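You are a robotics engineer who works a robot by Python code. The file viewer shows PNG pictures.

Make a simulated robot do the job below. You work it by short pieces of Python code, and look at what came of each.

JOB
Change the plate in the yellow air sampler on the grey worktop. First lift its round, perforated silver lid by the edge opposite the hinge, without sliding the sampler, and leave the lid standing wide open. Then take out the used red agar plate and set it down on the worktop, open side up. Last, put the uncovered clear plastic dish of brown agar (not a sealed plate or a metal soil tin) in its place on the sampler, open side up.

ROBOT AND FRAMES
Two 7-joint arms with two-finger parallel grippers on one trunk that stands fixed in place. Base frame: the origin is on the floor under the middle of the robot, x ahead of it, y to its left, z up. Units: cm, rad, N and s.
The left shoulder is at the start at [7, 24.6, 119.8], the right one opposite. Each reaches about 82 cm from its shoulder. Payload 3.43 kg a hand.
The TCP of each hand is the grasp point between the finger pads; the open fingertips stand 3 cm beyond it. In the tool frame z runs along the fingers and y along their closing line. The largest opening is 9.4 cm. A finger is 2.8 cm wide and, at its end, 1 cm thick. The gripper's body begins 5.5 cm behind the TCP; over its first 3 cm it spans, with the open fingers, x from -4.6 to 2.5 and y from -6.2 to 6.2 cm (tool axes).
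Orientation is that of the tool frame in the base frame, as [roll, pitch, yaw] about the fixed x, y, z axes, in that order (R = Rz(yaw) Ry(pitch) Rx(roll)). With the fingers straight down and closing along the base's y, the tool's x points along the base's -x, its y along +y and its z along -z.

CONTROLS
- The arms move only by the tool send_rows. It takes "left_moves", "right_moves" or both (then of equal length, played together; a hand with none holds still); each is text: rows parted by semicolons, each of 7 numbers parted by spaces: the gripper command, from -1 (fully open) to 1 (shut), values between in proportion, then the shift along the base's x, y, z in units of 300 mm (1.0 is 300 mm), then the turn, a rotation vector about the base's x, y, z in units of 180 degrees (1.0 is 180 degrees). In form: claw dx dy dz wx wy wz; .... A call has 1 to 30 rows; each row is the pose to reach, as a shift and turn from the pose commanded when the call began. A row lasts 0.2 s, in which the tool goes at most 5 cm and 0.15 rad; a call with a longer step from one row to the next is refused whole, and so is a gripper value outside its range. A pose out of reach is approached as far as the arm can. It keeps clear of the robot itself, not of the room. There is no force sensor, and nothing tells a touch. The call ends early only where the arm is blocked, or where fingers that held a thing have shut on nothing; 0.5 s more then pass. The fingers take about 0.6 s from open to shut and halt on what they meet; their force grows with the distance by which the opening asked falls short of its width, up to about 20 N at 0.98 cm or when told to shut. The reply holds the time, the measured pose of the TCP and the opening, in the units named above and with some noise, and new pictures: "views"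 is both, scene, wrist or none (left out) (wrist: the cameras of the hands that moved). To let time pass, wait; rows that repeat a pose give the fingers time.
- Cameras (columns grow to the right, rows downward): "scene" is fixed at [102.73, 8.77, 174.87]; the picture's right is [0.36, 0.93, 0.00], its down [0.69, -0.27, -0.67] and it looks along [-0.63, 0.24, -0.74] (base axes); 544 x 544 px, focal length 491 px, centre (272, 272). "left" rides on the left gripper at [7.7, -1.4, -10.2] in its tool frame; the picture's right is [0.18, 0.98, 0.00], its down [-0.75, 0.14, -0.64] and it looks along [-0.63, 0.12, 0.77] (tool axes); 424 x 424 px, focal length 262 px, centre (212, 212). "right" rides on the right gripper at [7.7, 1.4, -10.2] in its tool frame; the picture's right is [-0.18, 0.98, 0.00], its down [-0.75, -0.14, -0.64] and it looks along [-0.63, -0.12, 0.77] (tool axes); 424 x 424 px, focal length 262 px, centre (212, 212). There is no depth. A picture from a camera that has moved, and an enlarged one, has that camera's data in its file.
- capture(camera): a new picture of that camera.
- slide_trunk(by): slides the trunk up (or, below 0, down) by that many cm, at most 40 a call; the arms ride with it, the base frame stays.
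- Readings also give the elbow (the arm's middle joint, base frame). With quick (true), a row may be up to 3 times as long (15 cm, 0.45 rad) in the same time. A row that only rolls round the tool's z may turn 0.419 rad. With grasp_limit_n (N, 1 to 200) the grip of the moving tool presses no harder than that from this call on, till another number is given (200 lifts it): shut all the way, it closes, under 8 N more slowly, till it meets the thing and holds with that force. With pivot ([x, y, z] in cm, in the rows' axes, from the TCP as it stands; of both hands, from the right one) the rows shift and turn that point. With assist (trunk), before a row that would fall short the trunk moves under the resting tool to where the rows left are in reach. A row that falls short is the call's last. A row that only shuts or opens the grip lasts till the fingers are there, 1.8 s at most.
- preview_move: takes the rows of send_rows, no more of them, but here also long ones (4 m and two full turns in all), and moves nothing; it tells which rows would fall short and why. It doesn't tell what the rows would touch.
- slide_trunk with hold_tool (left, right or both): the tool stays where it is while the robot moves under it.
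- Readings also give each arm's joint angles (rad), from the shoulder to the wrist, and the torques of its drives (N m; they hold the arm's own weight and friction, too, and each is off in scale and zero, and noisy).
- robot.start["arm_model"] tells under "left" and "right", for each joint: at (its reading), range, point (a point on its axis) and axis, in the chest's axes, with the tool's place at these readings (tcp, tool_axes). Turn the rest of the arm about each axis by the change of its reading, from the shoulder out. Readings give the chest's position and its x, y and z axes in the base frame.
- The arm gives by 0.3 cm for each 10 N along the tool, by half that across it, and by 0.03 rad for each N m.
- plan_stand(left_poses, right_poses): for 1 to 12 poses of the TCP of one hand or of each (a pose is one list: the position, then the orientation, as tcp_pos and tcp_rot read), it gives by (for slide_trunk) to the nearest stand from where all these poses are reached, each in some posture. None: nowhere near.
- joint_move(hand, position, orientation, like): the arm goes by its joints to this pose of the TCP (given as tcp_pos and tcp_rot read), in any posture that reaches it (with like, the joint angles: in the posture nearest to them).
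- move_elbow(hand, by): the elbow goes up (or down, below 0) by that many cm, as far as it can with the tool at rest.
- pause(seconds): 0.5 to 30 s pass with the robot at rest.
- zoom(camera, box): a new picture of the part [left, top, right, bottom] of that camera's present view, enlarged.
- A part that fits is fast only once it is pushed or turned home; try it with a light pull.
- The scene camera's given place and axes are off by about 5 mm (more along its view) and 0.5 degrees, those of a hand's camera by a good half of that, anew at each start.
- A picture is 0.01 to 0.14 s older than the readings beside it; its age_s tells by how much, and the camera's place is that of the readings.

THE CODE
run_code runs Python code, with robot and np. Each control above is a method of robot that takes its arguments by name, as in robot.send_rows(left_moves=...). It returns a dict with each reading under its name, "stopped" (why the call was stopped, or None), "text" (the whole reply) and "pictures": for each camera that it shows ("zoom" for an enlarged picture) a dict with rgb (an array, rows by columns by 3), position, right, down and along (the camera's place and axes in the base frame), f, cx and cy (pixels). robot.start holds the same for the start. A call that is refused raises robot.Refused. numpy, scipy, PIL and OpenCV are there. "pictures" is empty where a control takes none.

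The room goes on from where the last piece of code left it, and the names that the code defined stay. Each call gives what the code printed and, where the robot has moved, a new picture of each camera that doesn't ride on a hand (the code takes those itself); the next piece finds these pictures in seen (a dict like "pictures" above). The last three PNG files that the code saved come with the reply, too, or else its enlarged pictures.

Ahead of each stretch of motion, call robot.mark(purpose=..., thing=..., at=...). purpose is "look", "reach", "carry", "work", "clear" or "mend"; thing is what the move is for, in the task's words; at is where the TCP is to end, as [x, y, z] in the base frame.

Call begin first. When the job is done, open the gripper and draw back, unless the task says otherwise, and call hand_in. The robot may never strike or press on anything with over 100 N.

Request:
begin()

```text
The code runs in /workdir/runs/start0.
time_s: 0.0
left_tcp_pos: [35.6, 46.74, 135.47]
left_tcp_rot: [-3.14, -0.001, 3.142]
left_gripper_width: 9.38
left_joint angles: [2.939, -0.194, -0.949, 1.484, 0.988, -2.086, -0.194]
left_joint torques: [7.52, -4.39, -2.25, -6.77, 0.07, 0.08, 0.04]
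left_elbow: [14.66, 21.26, 147.49]
right_tcp_pos: [42.42, 0.41, 132.9]
right_tcp_rot: [3.14, -0.001, 3.142]
right_gripper_width: 9.39
right_joint angles: [2.4, 0.188, 1.442, 1.258, 1.482, 2.337, -2.88]
right_joint torques: [14.14, 4.98, 6.41, -4.48, 0.01, 0.03, -0.02]
right_elbow: [26.97, -27.14, 140.79]
trunk travel left (down, up): [-77.8, 6.2]
chest position: [0.02, -0.01, 119.76]
chest axes: [[1.0, -0.0002, -0.0001], [0.0002, 1.0, -0.0001], [0.0001, 0.0001, 1.0]]
at 0 s; pictures: scene
```

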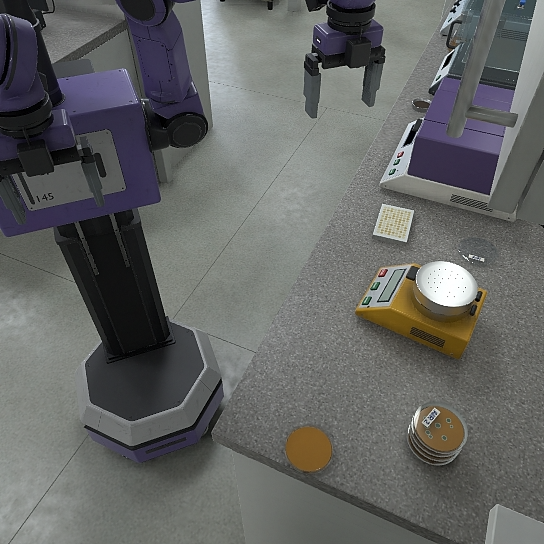

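```python
from PIL import Image
import json
print(robot.start.keys())
print(robot.start['arm_model'])
def save(p,name):
    Image.fromarray(np.asarray(p['rgb']).astype(np.uint8)).save(name)
r=robot.zoom(camera='scene',box=[345,225,505,385]); Z1=r['pictures']['zoom']; save(Z1,'z1.png')
print({k:v for k,v in Z1.items() if k!='rgb'}, Z1['rgb'].shape)
r=robot.zoom(camera='scene',box=[260,330,480,544]); save(r['pictures']['zoom'],'z2.png')
r=robot.zoom(camera='scene',box=[400,245,490,335]); Z3=r['pictures']['zoom']; save(Z3,'z3.png')
```

```text
dict_keys(['stopped', 'text', 'time_s', 'left_tcp_pos', 'left_tcp_rot', 'left_gripper_width', 'left_joint angles', 'left_joint torques', 'left_elbow', 'right_tcp_pos', 'right_tcp_rot', 'right_gripper_width', 'right_joint angles', 'right_joint torques', 'right_elbow', 'trunk travel left (down, up)', 'chest position', 'chest axes', 'pictures', 'arm_model'])
{'left': {'at': [2.93948, -0.19356, -0.94963, 1.4844, 0.98716, -2.08514, -0.19286], 'range': [[-1.15192, 2.96706], [-0.40143, 2.56563], [-2.56563, 2.56563], [0.03491, 2.51327], [-2.86234, 2.86234], [-2.86234, 2.86234], [-3.00197, 3.00197]], 'point': [[6.99, 17.69, 0.01], [6.99, 24.62, 0.01], [8.7, 22.94, 8.36], [14.47, 21.41, 27.95], [21.5, 28.97, 32.06], [35.52, 46.67, 34.78], [35.52, 46.67, 29.28]], 'axis': [[0.0, -1.0, -0.0001], [-0.9797, 0.0, 0.2007], [-0.1969, 0.1924, -0.9613], [-0.7741, 0.5712, 0.2729], [-0.6163, -0.7784, -0.1193], [0.1654, -0.8502, 0.4999], [-0.0004, -0.0004, 1.0]], 'slides': [False, False, False, False, False, False, False], 'tcp': [35.52, 46.68, 15.78], 'tool_axes': [[-1.0, 0.0005, -0.0004], [0.0005, 1.0, 0.0004], [0.0004, 0.0004, -1.0]]}, 'right': {'at': [2.40053, 0.1885, 1.44094, 1.25873, 1.48126, 2.33647, -2.88032], 'range': [[-1.15192, 2.96706], [-0.40143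, 2.56563], [-2.56563, 2.56563], [0.03491, 2.51327], [-2.86234, 2.86234], [-2.86234, 2.86234], [-3.00197, 3.00197]], 'point': [[6.99, -17.72, 0.01], [6.99, -24.64, 0.01], [12.75, -26.27, 6.3], [26.84, -27.18, 21.14], [32.94, -19.29, 26.03], [42.35, 0.48, 32.17], [42.35, 0.48, 26.67]], 'axis': [[0.0, -1.0, -0.0001], [0.7378, 0.0001, -0.675], [0.6631, -0.1875, 0.7247], [-0.7152, 0.1271, 0.6872], [0.4139, 0.8694, 0.2699], [-0.2233, 0.8368, -0.4998], [0.0001, 0.0004, -1.0]], 'slides': [False, False, False, False, False, False, False], 'tcp': [42.36, 0.49, 13.17], 'tool_axes': [[-1.0, 0.0004, -0.0001], [0.0004, 1.0, 0.0004], [0.0001, 0.0004, -1.0]]}}
{'position': array([102.73,   8.77, 174.87]), 'right': array([0.3604, 0.9328, 0.    ]), 'down': array([ 0.6907, -0.2669, -0.6721]), 'along': array([-0.6269,  0.2423, -0.7405]), 'f': 1670.8, 'cx': -248.2, 'cy': 159.8, 'age_s': 0.024} (544, 544, 3)
at 0 s; pictures: z1.png, z2.png, z3.png
```

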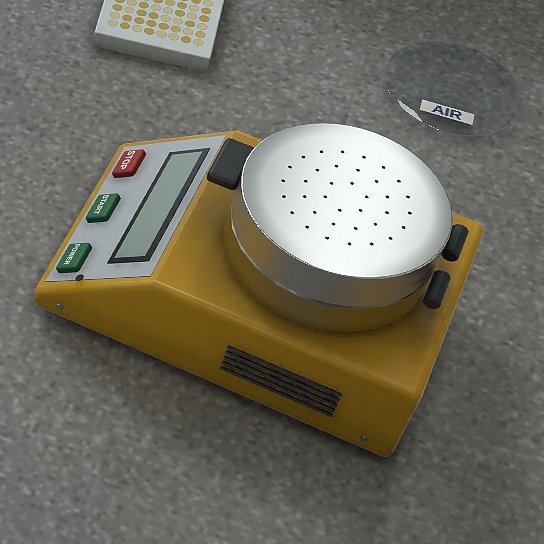

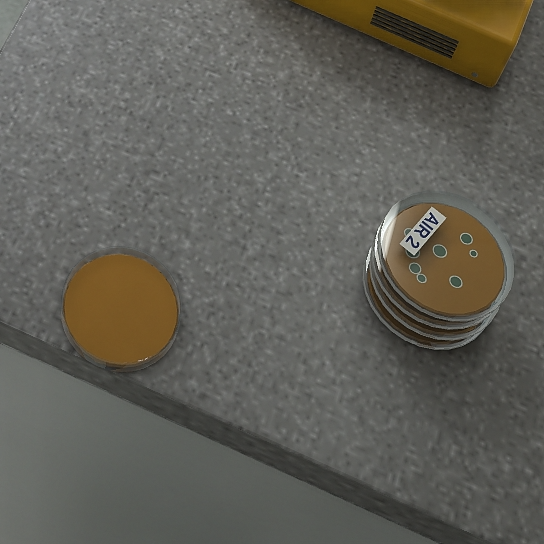

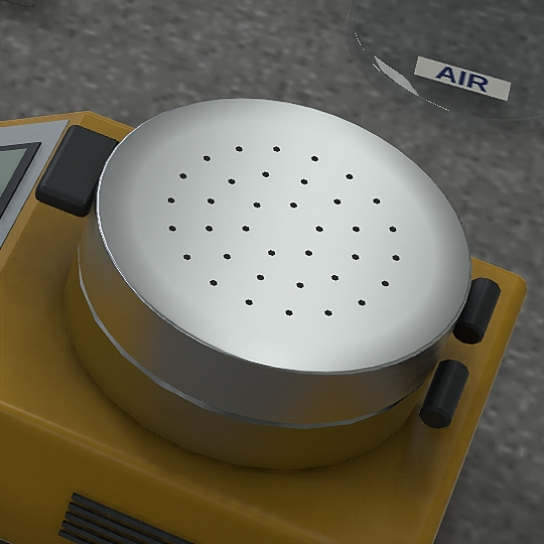

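```python
L0=robot.capture(camera='left')['pictures']['left']; save(L0,'l0.png')
R0=robot.capture(camera='right')['pictures']['right']; save(R0,'r0.png')
S0=robot.capture(camera='scene')['pictures']['scene']
Image.fromarray(S0['rgb']).resize((1088,1088),Image.LANCZOS).save('s0.png')
for p in (L0,R0): print({k:v for k,v in p.items() if k!='rgb'})
```

```text
{'position': array([ 27.77,  45.3 , 145.63]), 'right': array([-0.1827,  0.9831, -0.0018]), 'down': array([0.754 , 0.1412, 0.6416]), 'along': array([ 0.6311,  0.1159, -0.7671]), 'f': 261.5, 'cx': 212.0, 'cy': 212.0, 'age_s': 0.038}
{'position': array([ 34.6 ,   1.98, 143.11]), 'right': array([1.843e-01, 9.829e-01, 3.000e-04]), 'down': array([ 0.7522, -0.1411,  0.6437]), 'along': array([ 0.6327, -0.1184, -0.7653]), 'f': 261.5, 'cx': 212.0, 'cy': 212.0, 'age_s': 0.045}
at 0 s; pictures: l0.png, r0.png, s0.png
```

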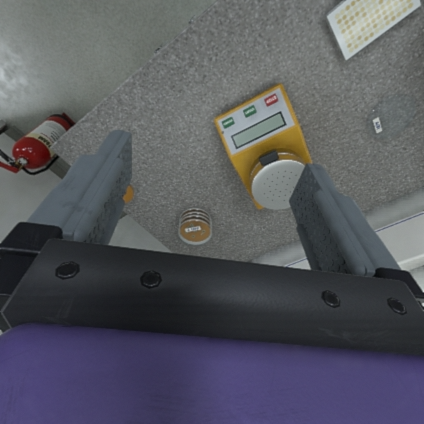

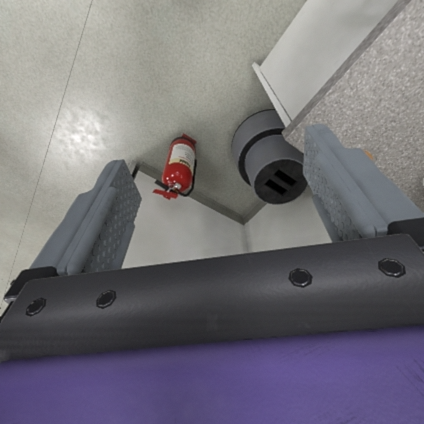

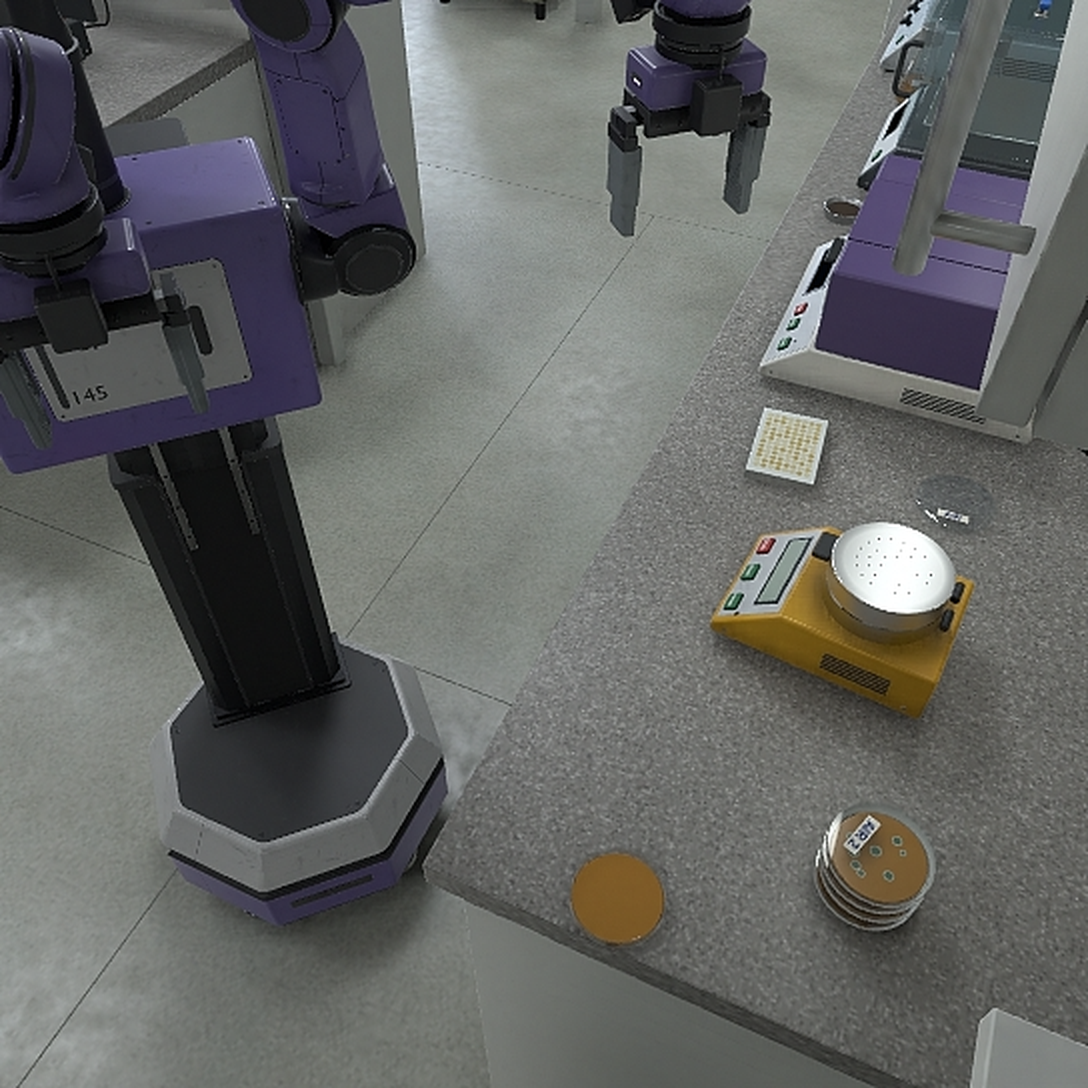

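```python
r=robot.zoom(camera='left',box=[195,75,335,215]); LZ=r['pictures']['zoom']; save(LZ,'lz.png')
print({k:v for k,v in LZ.items() if k!='rgb'}, LZ['rgb'].shape)
def big(p,name,s=2):
    im=Image.fromarray(p['rgb']); im.resize((im.width*s,im.height*s),Image.LANCZOS).save(name)
big(LZ,'lz.png'); big(Z1,'z1.png')
r=robot.zoom(camera='left',box=[100,140,240,280]); LZ2=r['pictures']['zoom']; big(LZ2,'lz2.png')
```

```text
{'position': array([ 27.77,  45.3 , 145.63]), 'right': array([-0.1827,  0.9831, -0.0018]), 'down': array([0.754 , 0.1412, 0.6416]), 'along': array([ 0.6311,  0.1159, -0.7671]), 'f': 791.9, 'cx': 51.5, 'cy': 414.9, 'age_s': 0.038} (424, 424, 3)
at 0 s; pictures: lz.png, z1.png, lz2.png
```

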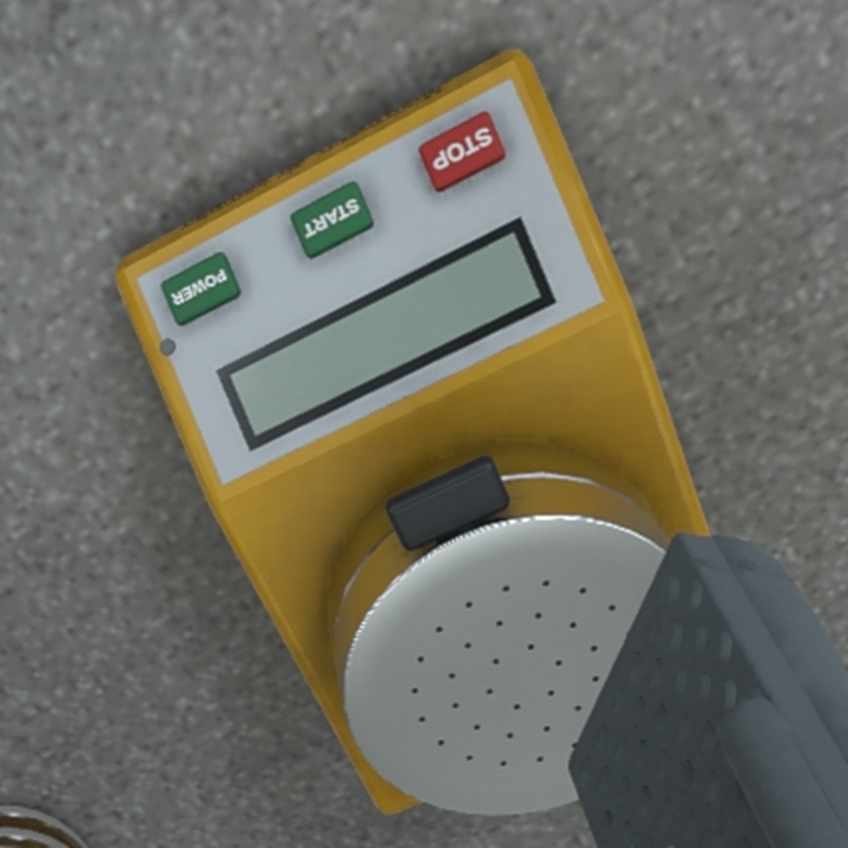

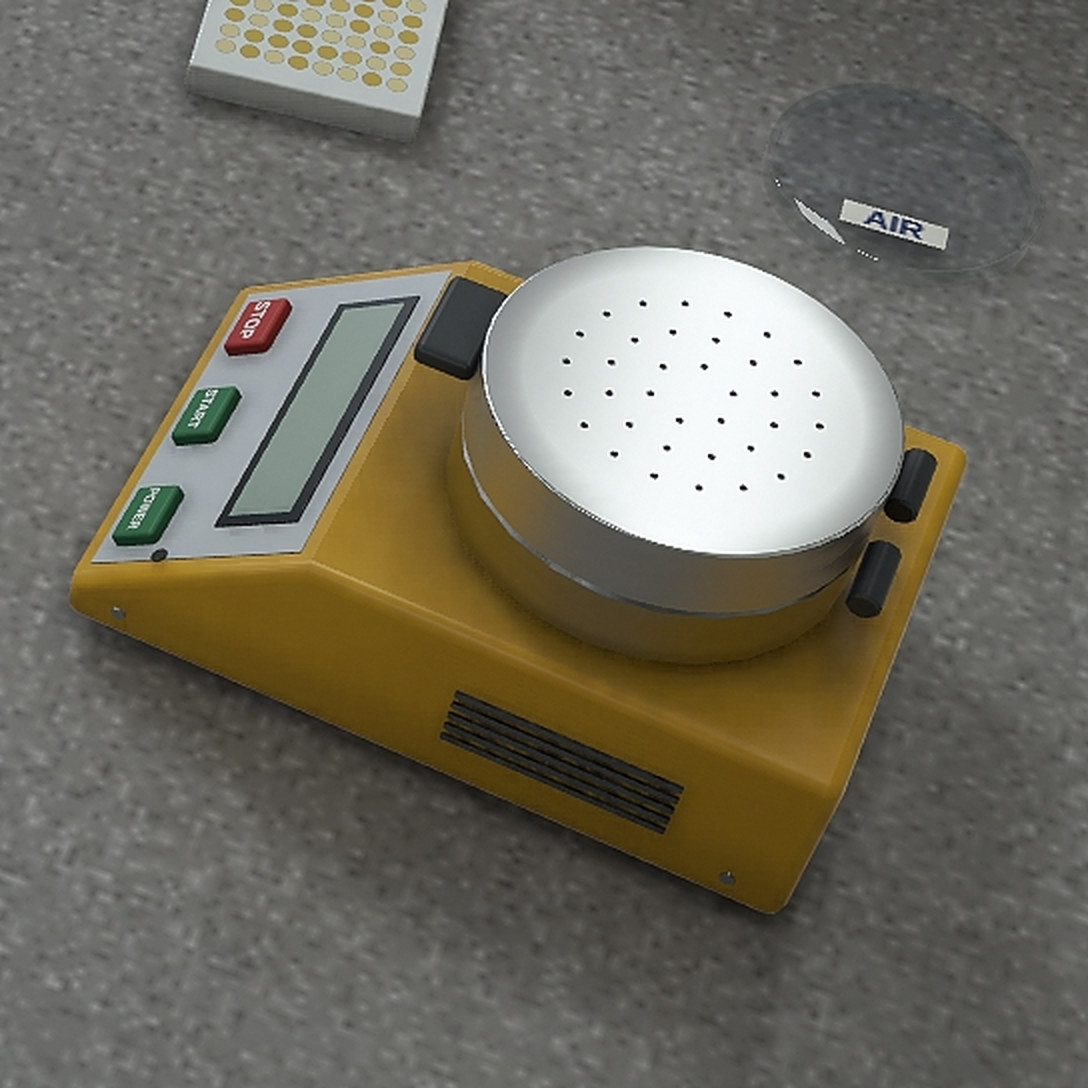

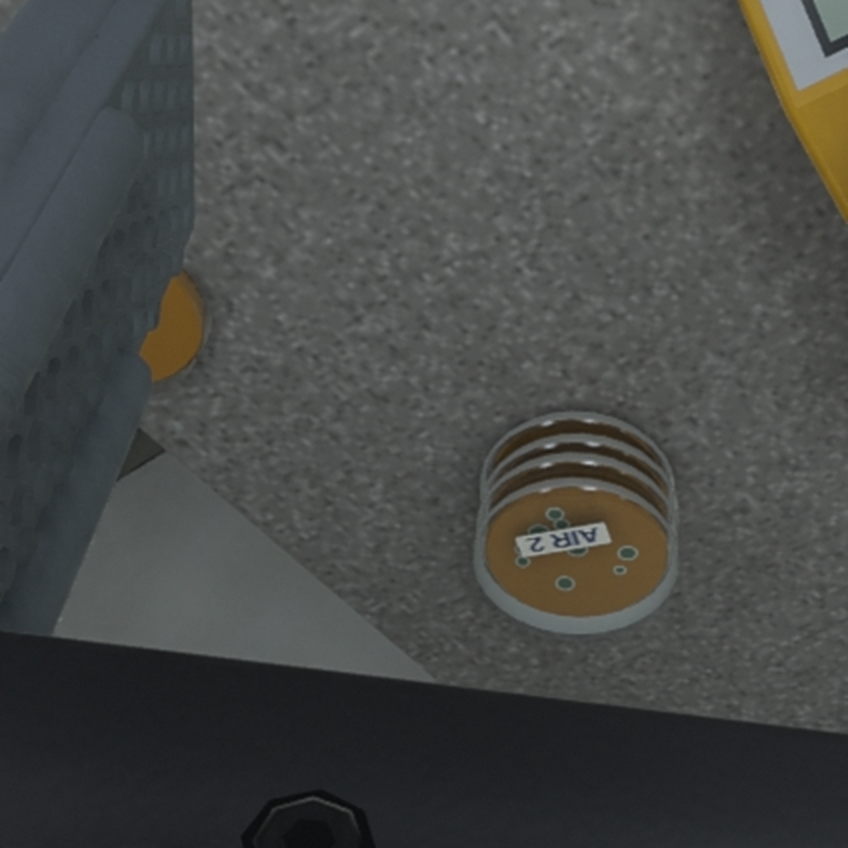

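```python
np.set_printoptions(precision=2,suppress=True,linewidth=150)
def ray(p,u,v,s=1):
    u=u/s; v=v/s
    d=np.array(p['along'])+np.array(p['right'])*(u-p['cx'])/p['f']+np.array(p['down'])*(v-p['cy'])/p['f']
    return np.array(p['position'],float), d/np.linalg.norm(d)
def tri(*rays):
    A=np.zeros((3,3));b=np.zeros(3)
    for o,d in rays:
        M=np.eye(3)-np.outer(d,d);A+=M;b+=M@o
    x=np.linalg.solve(A,b)
    return x,[round(float(np.linalg.norm(np.cross(x-o,d))),2) for o,d in rays]
def onz(p,u,v,z,s=1):
    o,d=ray(p,u,v,s); return o+d*(z-o[2])/d[2]
def proj(p,X,s=1):
    X=np.asarray(X,float)-p['position']
    z=X@p['along']
    return np.stack([(X@p['right']/z*p['f']+p['cx'])*s,(X@p['down']/z*p['f']+p['cy'])*s],-1)
pairs={'led':((160,555),(168,347)),'disp1':((216,526),(217,371)),'disp2':((299,521),(251,450)),'disp3':((419,296),(556,301)),'disp4':((336,300),(521,217)),
'pan1':((91,562),(137,277)),'pan2':((301,553),(223,484)),'pan3':((451,272),(604,300)),'pan4':((246,294),(514,78)),
'tabA':((416,352),(388,503)),'tabB':((456,278),(490,456)),'tabC':((470,368),(408,548)),'stop':((258,322),(463,151))}
for k,(a,b) in pairs.items():
    print(k,*tri(ray(Z1,*a,2),ray(LZ,*b,2)))
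print('AIR lid label',*tri(ray(Z1,894,224,2),ray(L0,377.5,125)))
print('microplate corner',*tri(ray(Z1,189,64,2),ray(L0,327,17)))
print('microplate corner',*tri(ray(Z1,419,117,2),ray(L0,346,59)))
print('stack label',*tri(ray(S0,862,835,2),ray(LZ2,563,540,2)))
```

```text
led [49.55 51.49 92.28] [0.08, 0.08]
disp1 [49.73 53.24 93.16] [0.09, 0.09]
disp2 [51.59 54.78 94.89] [0.1, 0.1]
disp3 [44.68 63.32 94.74] [0.11, 0.11]
disp4 [42.74 61.71 93.22] [0.13, 0.13]
pan1 [47.94 50.12 90.64] [0.05, 0.05]
pan2 [52.88 54.06 95.18] [0.12, 0.12]
pan3 [44.28 64.75 94.96] [0.13, 0.13]
pan4 [39.34 60.8  90.42] [0.16, 0.16]
tabA [50.27 58.62 99.77] [0.12, 0.12]
tabB [48.1  61.31 99.81] [0.08, 0.08]
tabC [ 51.58  59.64 100.03] [0.15, 0.15]
stop [41.54 59.67 91.67] [0.06, 0.06]
AIR lid label [43.15 85.43 88.41] [0.13, 0.13]
microplate corner [27.24 65.39 89.  ] [0.04, 0.04]
microplate corner [32.56 72.03 88.74] [0.01, 0.01]
stack label [76.6  48.85 94.45] [0.25, 0.25]
at 0 s; pictures: none, as the robot has not moved
```

```python
r=robot.zoom(camera='left',box=[245,140,315,210]); LZ3=r['pictures']['zoom']; big(LZ3,'a.png')
r=robot.zoom(camera='scene',box=[398,255,448,305]); Z4=r['pictures']['zoom']; big(Z4,'b.png')
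big(Z3,'c.png')
```

```text
at 0 s; pictures: a.png, b.png, c.png
```

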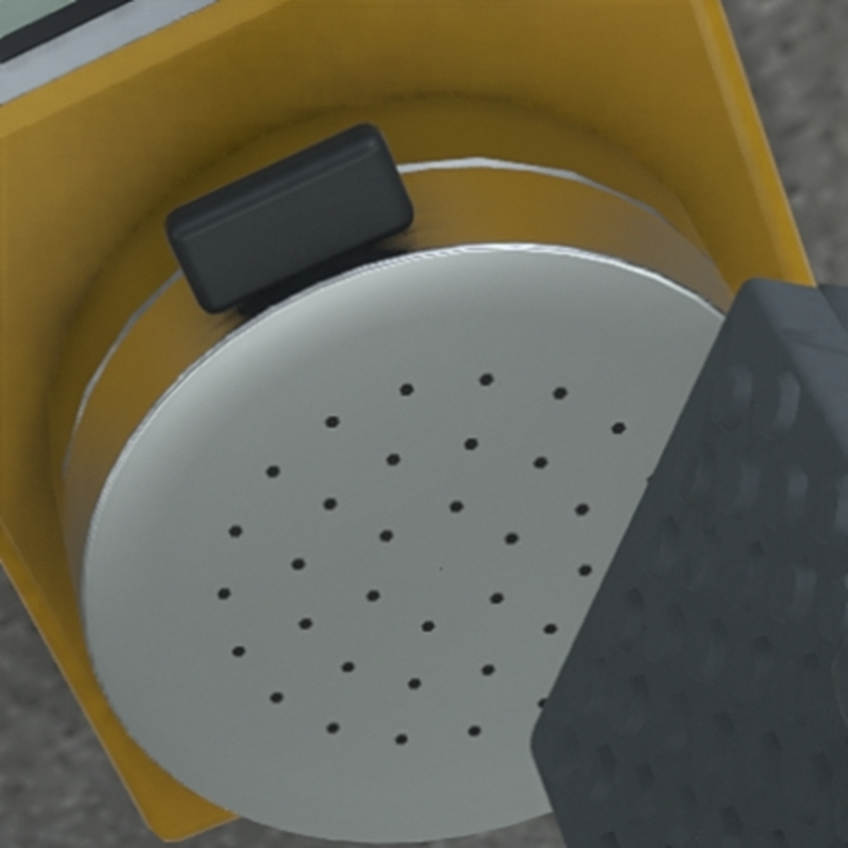

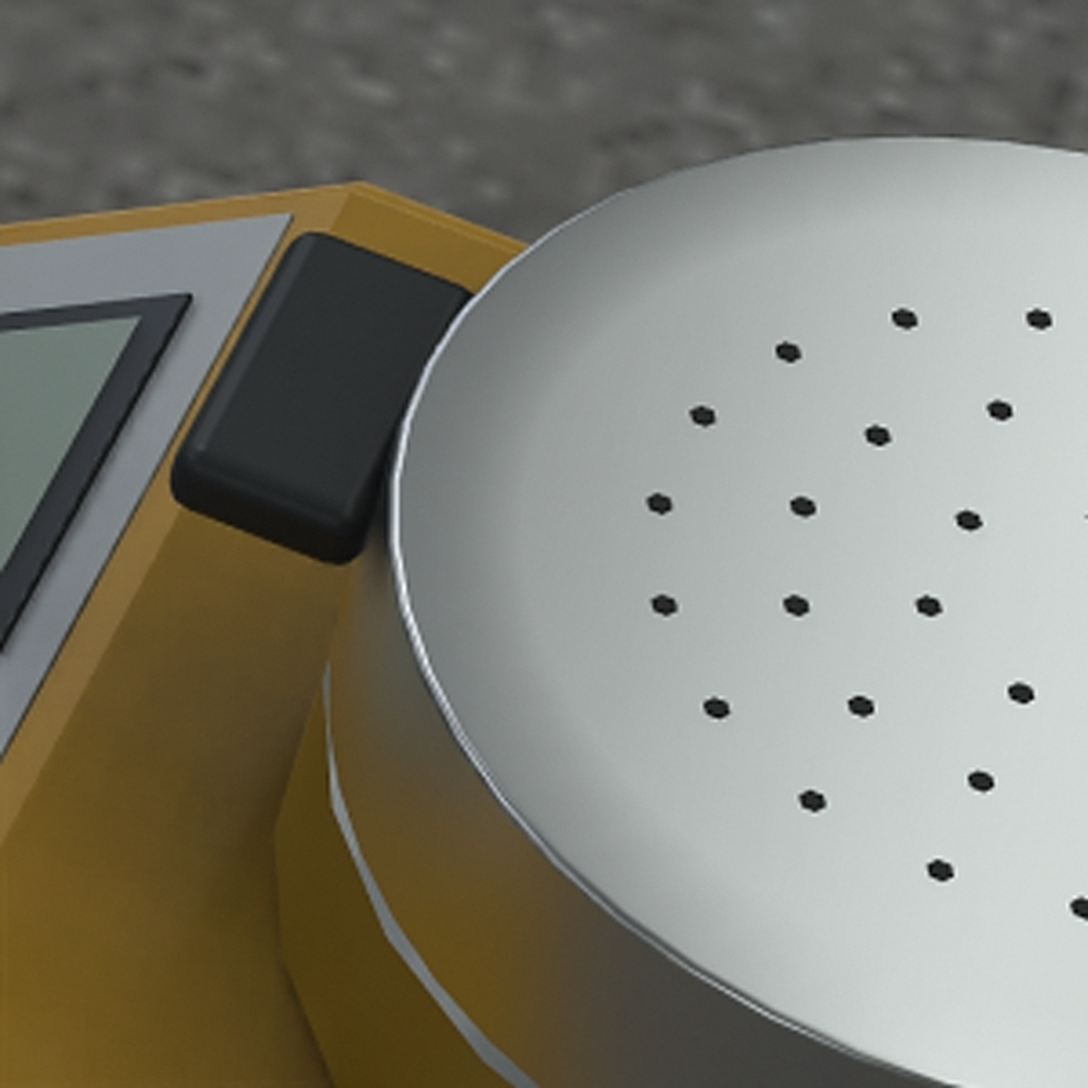

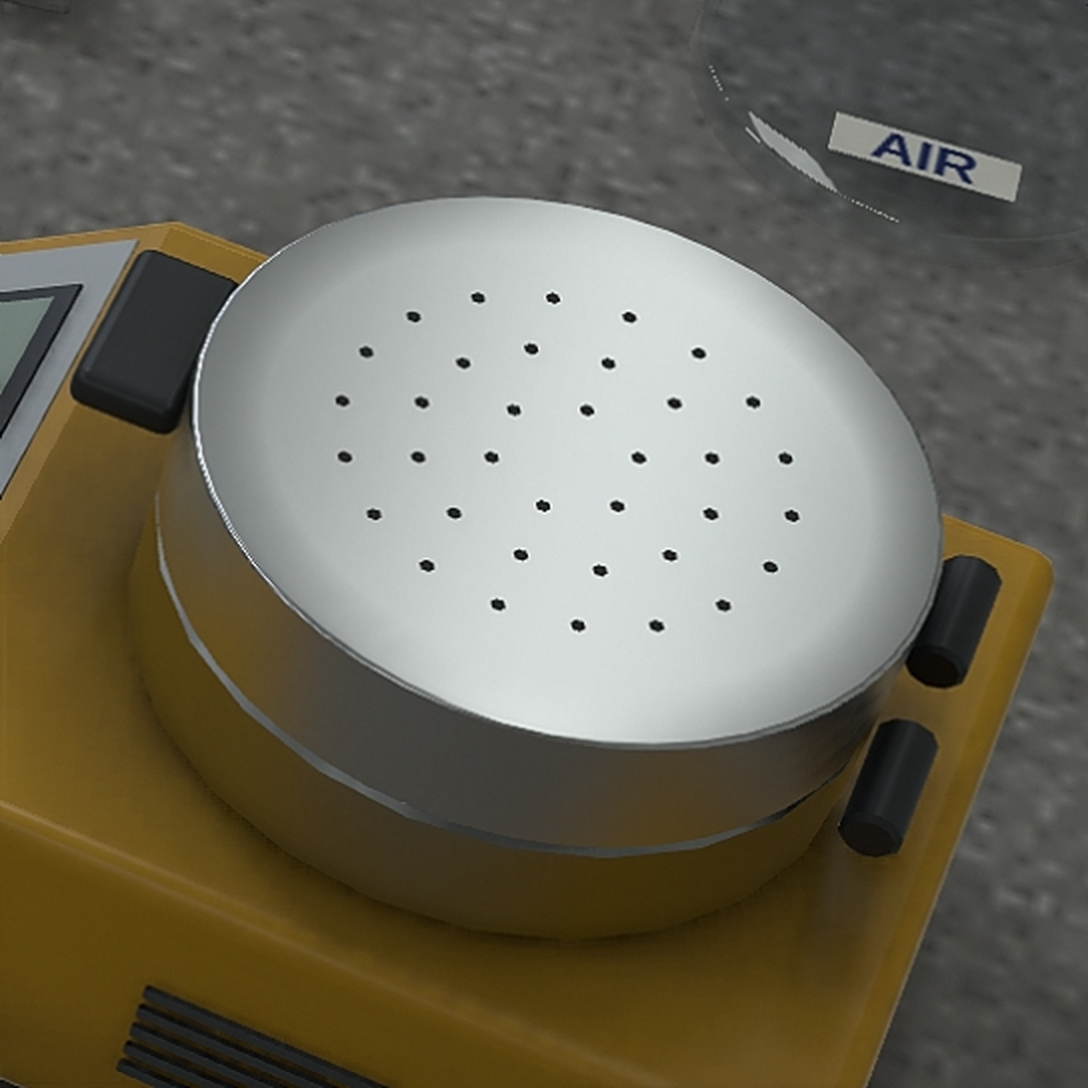

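```python
C,e=tri(ray(Z3,565,457.5,2),ray(LZ3,441.5,568,2)); print('lid top centre',C,e)
ang=np.radians(38.75); U=np.array([np.cos(ang),np.sin(ang),0]); V=np.array([-np.sin(ang),np.cos(ang),0]); W=np.array([0,0,1.])
O=np.array([C[0],C[1],0])
def loc(X): X=np.asarray(X)-O; return np.array([X@U,X@V,X[2]])
def glob(u,v,z): return O+u*U+v*V+z*W
for k,(a,b) in pairs.items(): print(k,loc(tri(ray(Z1,*a,2),ray(LZ,*b,2))[0]))
# tab top face corners
for a,b in [((198,452),(182,236)),((312,238),(370,145)),((340,512),(212,306))]:
    x,e=tri(ray(Z4,*a,2),ray(LZ3,*b,2)); print('tab',loc(x),e)
from scipy.optimize import least_squares
def fitcirc(obs,z0,cen=None):
    def f(q):
        c=q[2:4] if cen is None else cen
        return [np.linalg.norm(onz(p,u,v,q[0],s)[:2]-c)-q[1] for p,u,v,s in obs]
    c0=np.mean([onz(p,u,v,z0,s)[:2] for p,u,v,s in obs],0)
    r=least_squares(f,[z0,5]+([] if cen is not None else list(c0))); return r.x,np.abs(r.fun).max()
top=[(Z3,u,v,2) for u,v in [(196,400),(232,530),(330,638),(500,724),(650,744),(800,720),(915,630),(942,530),(880,385),(760,280),(600,210),(480,197),(350,217),(250,275)]]+[(LZ3,u,v,2) for u,v in [(87,580),(130,435),(240,328),(400,256),(520,246),(680,290),(130,735),(250,820),(400,842)]]
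print('top edge',fitcirc(top,101))
low=[(Z3,u,v,2) for u,v in [(160,560),(192,637),(245,705),(320,765),(410,812),(510,841),(610,851),(705,842),(785,812)]]+[(LZ3,u,v,2) for u,v in [(88,390),(135,318),(480,161),(575,177),(655,212)]]
print('low edge',fitcirc(low,98),fitcirc(low,98,C[:2]))
bs=[(Z3,u,v,2) for u,v in [(130,600),(148,690),(200,778),(285,853),(400,912),(560,939),(700,917),(800,855)]]+[(LZ3,u,v,2) for u,v in [(440,95),(530,103),(615,140),(50,410),(90,300)]]
print('base edge',fitcirc(bs,95),fitcirc(bs,95,C[:2]))
# hinge: symmetric about v=0
for z in [96,97,97.5,98,98.5,99,100]:
    print(z,[loc(onz(Z3,u,v,z,2)) for u,v in [(868,835),(908,741),(935,667),(972,578)]])
# body bottom
for z in [86.5,87,87.5,88]:
    print(z,[loc(onz(Z1,u,v,z,2)) for u,v in [(76,611),(400,750),(772,914)]])
print([loc(onz(Z1,u,v,95.1,2)) for u,v in [(312,566),(600,685),(838,790),(966,450),(472,261)]])
```

```text
lid top centre [ 55.27  64.75 100.76] [0.2, 0.2]
led [-12.76  -6.76  92.28]
disp1 [-11.53  -5.51  93.16]
disp2 [-9.11 -5.47 94.89]
disp3 [-9.16  5.51 94.74]
disp4 [-11.68   5.47  93.22]
pan1 [-14.87  -6.83  90.64]
pan2 [-8.55 -6.85 95.18]
pan3 [-8.58  6.87 94.96]
pan4 [-14.9    6.89  90.42]
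tabA [-7.74 -1.66 99.77]
tabB [-7.75  1.8  99.81]
tabC [ -6.08  -1.68 100.03]
stop [-13.89   4.63  91.67]
tab [ -7.6   -1.6  100.12] [0.16, 0.16]
tab [ -7.63   1.61 100.06] [0.13, 0.13]
tab [ -6.19  -1.64 100.12] [0.17, 0.17]
top edge (array([100.7 ,   5.98,  55.33,  64.6 ]), np.float64(0.30087996791793614))
low edge (array([97.61,  5.93, 55.22, 64.73]), np.float64(0.2240032110050496)) (array([97.71,  6.  ]), np.float64(0.2010212612390987))
base edge (array([95.16,  5.92, 55.19, 64.76]), np.float64(0.2694528373834766)) (array([95.25,  5.96]), np.float64(0.26803043185110464))
96 [array([ 6.54, -1.16, 96.  ]), array([ 6.6 ,  1.17, 96.  ]), array([ 6.58,  3.01, 96.  ]), array([ 6.62,  5.31, 96.  ])]
97 [array([ 6.48, -2.08, 97.  ]), array([ 6.54,  0.22, 97.  ]), array([ 6.52,  2.04, 97.  ]), array([ 6.56,  4.31, 97.  ])]
97.5 [array([ 6.46, -2.54, 97.5 ]), array([ 6.51, -0.25, 97.5 ]), array([ 6.49,  1.55, 97.5 ]), array([ 6.53,  3.82, 97.5 ])]
98 [array([ 6.43, -2.99, 98.  ]), array([ 6.48, -0.72, 98.  ]), array([ 6.46,  1.07, 98.  ]), array([ 6.5 ,  3.32, 98.  ])]
98.5 [array([ 6.4 , -3.45, 98.5 ]), array([ 6.45, -1.2 , 98.5 ]), array([ 6.43,  0.59, 98.5 ]), array([ 6.47,  2.82, 98.5 ])]
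99 [array([ 6.37, -3.91, 99.  ]), array([ 6.42, -1.67, 99.  ]), array([ 6.4,  0.1, 99. ]), array([ 6.44,  2.32, 99.  ])]
100 [array([  6.31,  -4.82, 100.  ]), array([  6.36,  -2.61, 100.  ]), array([  6.34,  -0.87, 100.  ]), array([  6.38,   1.32, 100.  ])]
86.5 [array([-15.36,  -5.75,  86.5 ]), array([-4.16, -5.68, 86.5 ]), array([ 7.84, -5.76, 86.5 ])]
87 [array([-15.26,  -6.13,  87.  ]), array([-4.12, -6.06, 87.  ]), array([ 7.81, -6.15, 87.  ])]
87.5 [array([-15.16,  -6.51,  87.5 ]), array([-4.09, -6.44, 87.5 ]), array([ 7.78, -6.53, 87.5 ])]
88 [array([-15.06,  -6.89,  88.  ]), array([-4.05, -6.83, 88.  ]), array([ 7.75, -6.91, 88.  ])]
[array([-8.19, -7.18, 95.1 ]), array([ 0.71, -7.12, 95.1 ]), array([ 7.75, -7.3 , 95.1 ]), array([ 7.77,  7.37, 95.1 ]), array([-8.22,  7.42, 95.1 ])]
at 0 s; pictures: none, as the robot has not moved
```

```python
r=robot.zoom(camera='scene',box=[274,414,344,484]); Z5=r['pictures']['zoom']; big(Z5,'a.png')
r=robot.zoom(camera='scene',box=[280,0,410,130]); Z6=r['pictures']['zoom']; big(Z6,'b.png')
r=robot.zoom(camera='scene',box=[0,100,130,230]); Z7=r['pictures']['zoom']; big(Z7,'c.png')
```

```text
at 0 s; pictures: a.png, b.png, c.png
```

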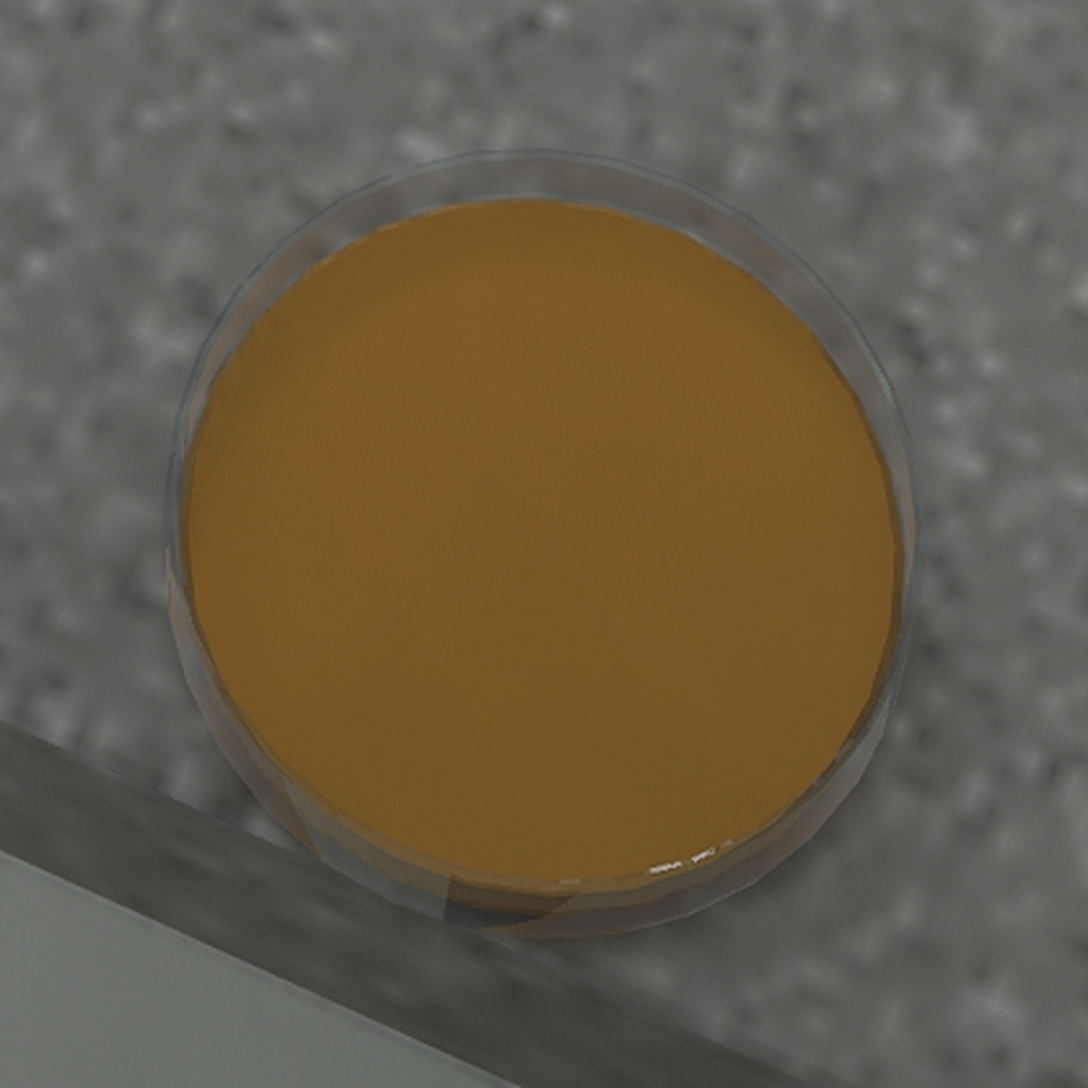

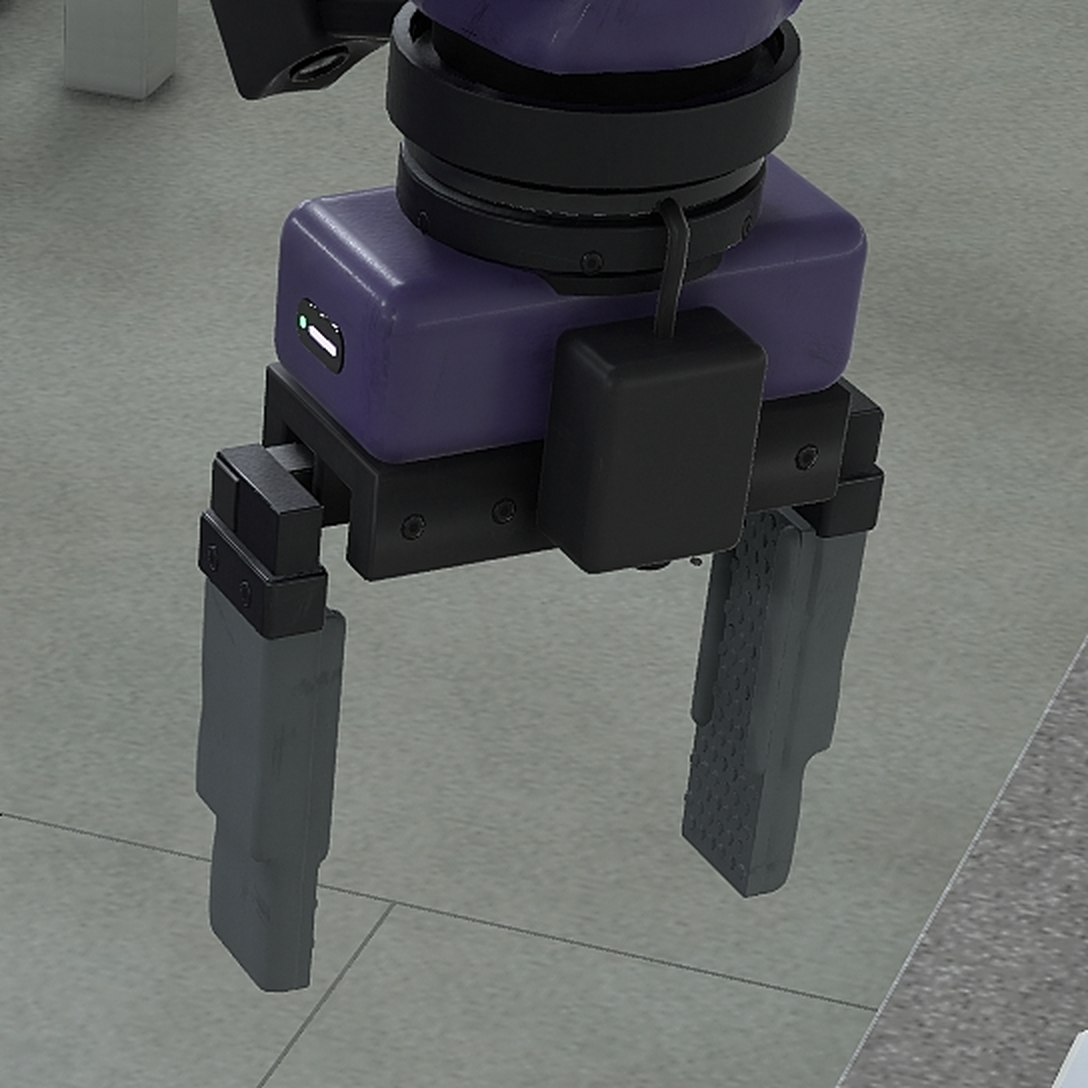

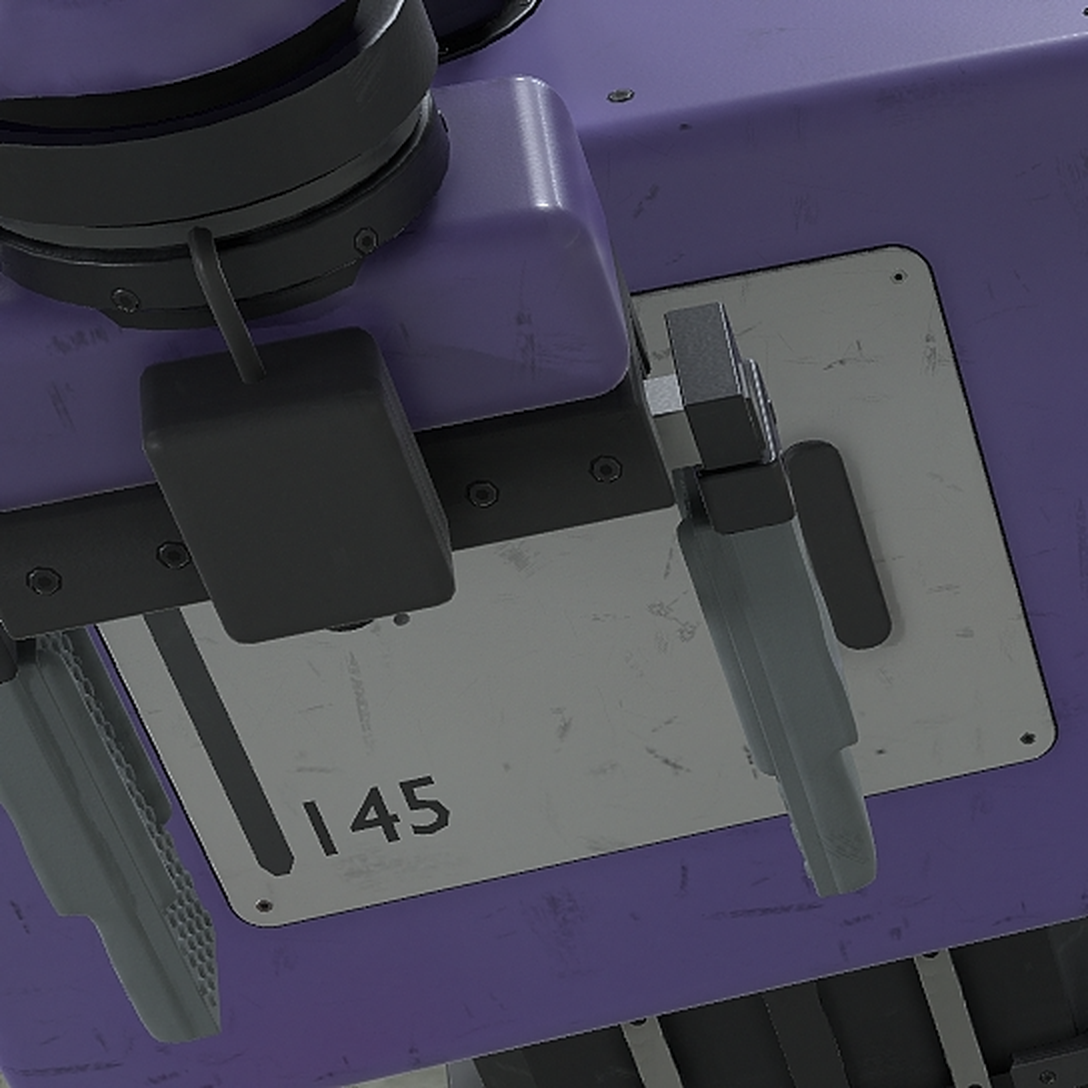

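```python
ZT=87.5
rim=[(540,148),(400,172),(250,275),(172,450),(166,560),(200,720),(320,860),(445,921),(590,938),(760,880),(880,740),(920,560),(890,390),(790,250),(670,174)]
for z in [88.5,88.9,89.3]:
    P=np.array([onz(Z5,u,v,z,2)[:2] for u,v in rim])
    q=least_squares(lambda q:np.linalg.norm(P-q[:2],axis=1)-q[2],[*P.mean(0),4]); print(z,q.x,np.abs(q.fun).max())
print('front edge',[onz(S0,u,v,ZT,2) for u,v in [(424,866),(600,545),(760,260),(880,40)]])
print('side edge',[onz(S0,u,v,ZT,2) for u,v in [(424,866),(700,975),(950,1085)]])
print('back edge',[onz(L0,u,v,ZT) for u,v in [(252,259),(300,241),(368,214),(423,187)]])
for z in [130,135,140,145,150]:
    print('cab corner',z,onz(S0,978,412,z,2),loc(onz(S0,978,412,z,2)),'handle',loc(onz(S0,908,270,z,2)))
r=robot.zoom(camera='scene',box=[304,0,544,240]); big(r['pictures']['zoom'],'a.png')
r=robot.zoom(camera='left',box=[274,130,424,280]); big(r['pictures']['zoom'],'b.png')
from scipy.spatial.transform import Rotation as Rot
Rl=Rot.from_euler('xyz',robot.start['left_tcp_rot']).as_matrix(); pl=np.array(robot.start['left_tcp_pos'])
for sx in (-1.4,1.4):
  for sy in (-4.7,4.7):
    X=pl+Rl@np.array([sx,sy,3]); print(sx,sy,proj(Z6,X,2),proj(L0,X),proj(LZ,X,2))
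```

```text
88.5 [71.72 27.84  4.53] 0.19064454050710378
88.9 [71.86 27.75  4.51] 0.18976162035655264
89.3 [72.01 27.67  4.48] 0.18887870025184927
front edge [array([62.3 , 12.49, 87.5 ]), array([31.34, 43.57, 87.5 ]), array([-16.79,  92.65,  87.5 ]), array([-86.63, 162.85,  87.5 ])]
side edge [array([62.3 , 12.49, 87.5 ]), array([80.21, 31.84, 87.5 ]), array([95.03, 46.59, 87.5 ])]
back edge [array([93.62, 71.3 , 87.5 ]), array([82.28, 83.89, 87.5 ]), array([67.97, 98.87, 87.5 ]), array([ 56.6 , 108.04,  87.5 ])]
cab corner 130 [ 64.05  56.39 130.  ] [  1.61 -12.02 130.  ] handle [ -7.8    3.36 130.  ]
cab corner 135 [ 68.36  51.08 135.  ] [  1.65 -18.85 135.  ] handle [ -6.71  -5.19 135.  ]
cab corner 140 [ 72.67  45.78 140.  ] [  1.69 -25.69 140.  ] handle [ -5.63 -13.74 140.  ]
cab corner 145 [ 76.98  40.47 145.  ] [  1.73 -32.53 145.  ] handle [ -4.54 -22.29 145.  ]
cab corner 150 [ 81.29  35.16 150.  ] [  1.77 -39.36 150.  ] handle [ -3.45 -30.84 150.  ]
-1.4 -4.7 [307.29 961.64] [130.01 179.32] [-393.6   631.85]
-1.4 4.7 [731.6  873.94] [280.7  202.14] [519.1 770.1]
1.4 -4.7 [248.92 893.02] [129.16 135.05] [-398.71  363.71]
1.4 4.7 [666.03 808.99] [297.86 163.86] [623.01 538.23]
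at 0 s; pictures: a.png, b.png
```

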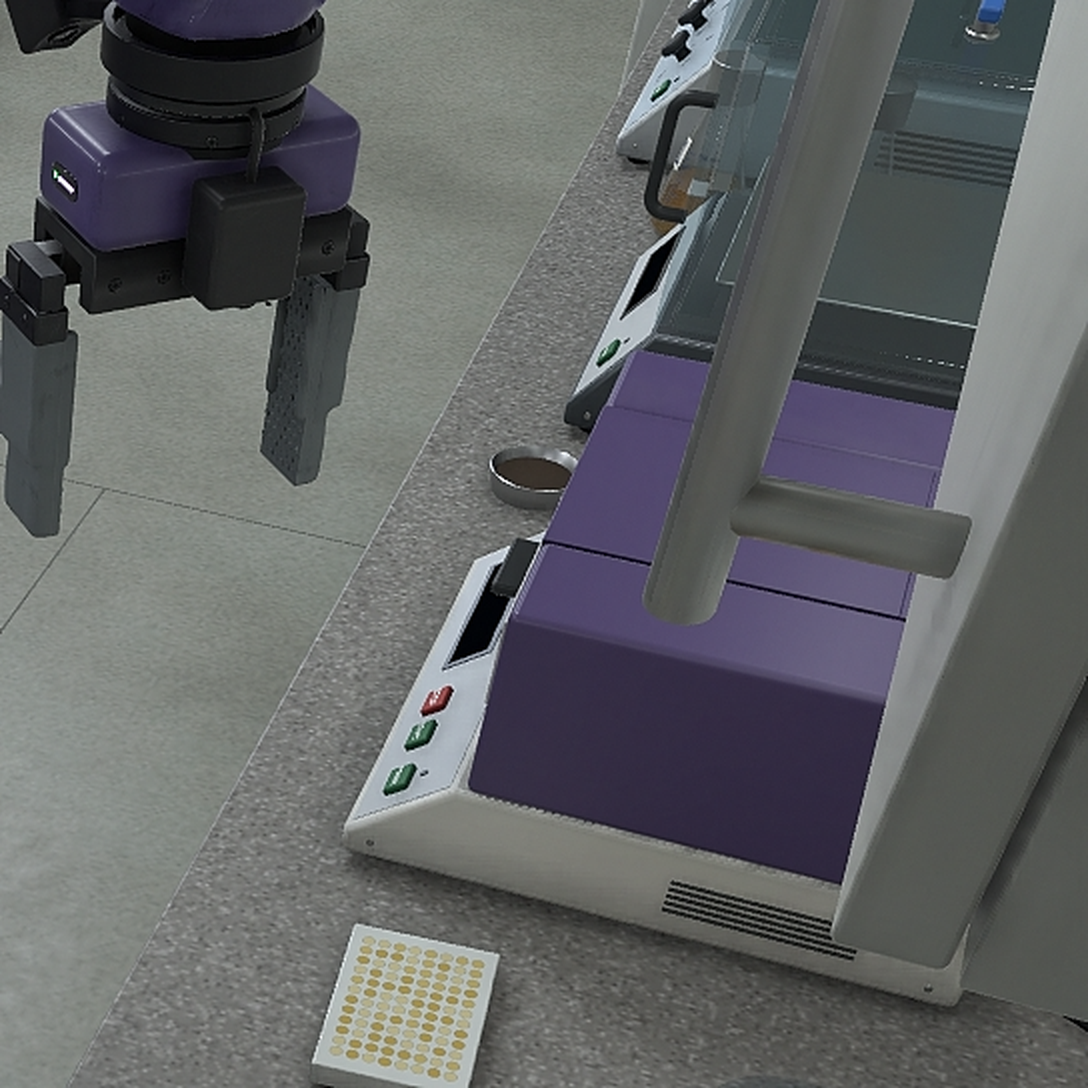

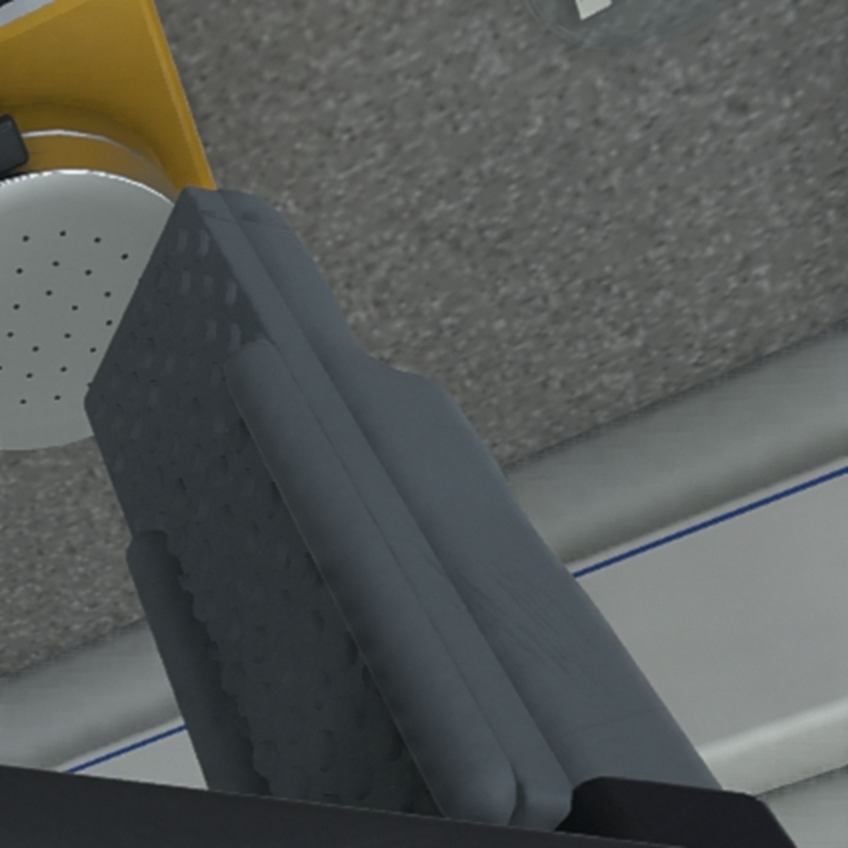

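```python
from scipy.spatial.transform import Slerp
from scipy.interpolate import CubicSpline
def ori(psi,al):
    psi=np.radians(psi);al=np.radians(al)
    u=np.array([np.cos(psi),np.sin(psi),0]);y=np.array([-np.sin(psi),np.cos(psi),0])
    z=np.cos(al)*u-np.sin(al)*W
    return np.column_stack([np.cross(y,z),y,z])
am=robot.start['arm_model']['left']
cmd=[np.array(am['tcp'])+np.array(robot.start['chest position']),ori(0,90)]
print(cmd)
def rows(path):
    out=[]
    for g,p,R in path:
        d=(p-cmd[0])/30; w=Rot.from_matrix(R@cmd[1].T).as_rotvec()/np.pi
        out.append(' '.join('%.5f'%x for x in [g,*d,*w]))
    return '; '.join(out)
def grip(w): return float(np.clip(1-2*w/9.4,-1,1))
def ease(n): 
    t=np.arange(1,n+1)/n; return (1-np.cos(np.pi*t))/2
def bez(P,t):
    P=[np.array(p,float) for p in P]
    while len(P)>1: P=[a*(1-t)+b*t for a,b in zip(P[:-1],P[1:])]
    return P[0]
def seg(P,R0,R1,g0,g1,n,ts=None,rwin=(0,1)):
    sl=Slerp([0,1],Rot.from_matrix([R0,R1])); out=[]
    for t in (ease(n) if ts is None else ts):
        s=float(np.clip((t-rwin[0])/(rwin[1]-rwin[0]),0,1))
        out.append((g0+(g1-g0)*t,bez(P,t),sl(s).as_matrix()))
    return out
def steps(path):
    pp=[cmd]+[(p,R) for g,p,R in path]
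    return max(np.linalg.norm(a[0]-b[0]) for a,b in zip(pp[:-1],pp[1:])),max(Rot.from_matrix(a[1]@b[1].T).magnitude() for a,b in zip(pp[:-1],pp[1:]))
def go(path,**kw):
    global last
    r=robot.send_rows(left_moves=rows(path),**kw); last=r
    cmd[0],cmd[1]=path[-1][1].copy(),path[-1][2].copy()
    Rm=Rot.from_euler('xyz',r['left_tcp_rot']).as_matrix()
    print(r['text']); print('stopped',r['stopped'],'err',np.array(r['left_tcp_pos'])-cmd[0],np.degrees(Rot.from_matrix(Rm@cmd[1].T).as_rotvec()))
    return r
PSI=38.75; HU,HZ=6.45,98.1; PU,PZ=-7.2,99.7; PT=np.array([0.3,0,2.3])
def lidpose(th,al):
    t=np.radians(th);a,b=PU-HU,PZ-HZ
    P=glob(HU+a*np.cos(t)+b*np.sin(t),0,HZ-a*np.sin(t)+b*np.cos(t))
    R=ori(PSI,al); return P-R@PT,R
p0,Rg=lidpose(0,18); pre=p0-5*Rg[:,2]
A=seg([cmd[0],pre-3*Rg[:,2]+8*W,pre],cmd[1],Rg,-1,grip(6),18); print(steps(A),pre)
print(robot.preview_move(left_moves=rows(A))['text'])
B=A[2::3]+[(0,*lidpose(th,18+27*th/105)) for th in range(0,106,15)]
print(robot.preview_move(left_moves=rows(B))['text'])
```

```text
[array([ 35.54,  46.67, 135.54]), array([[-1., -0.,  0.],
       [ 0.,  1.,  0.],
       [-0.,  0., -1.]])]
(np.float64(3.3819878962332277), 0.12199561544636536) [ 44.31  55.96 102.24]
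left hand would fall short: row 13, 14, 15, 16, 17, 18 (row 13: joint 5 at its end (1 is at the shoulder); short by 0.5 cm and 0.017 rad; another posture of the arm reaches the last pose; with assist the robot looks for a place from which the rows are in reach)
left hand would fall short: row 5, 6, 7, 8, 9 (row 5: joint 5 at its end (1 is at the shoulder); short by 3.0 cm and 0.175 rad; another posture of the arm reaches the last pose; with assist the robot looks for a place from which the rows are in reach)
at 0 s; pictures: scene
```

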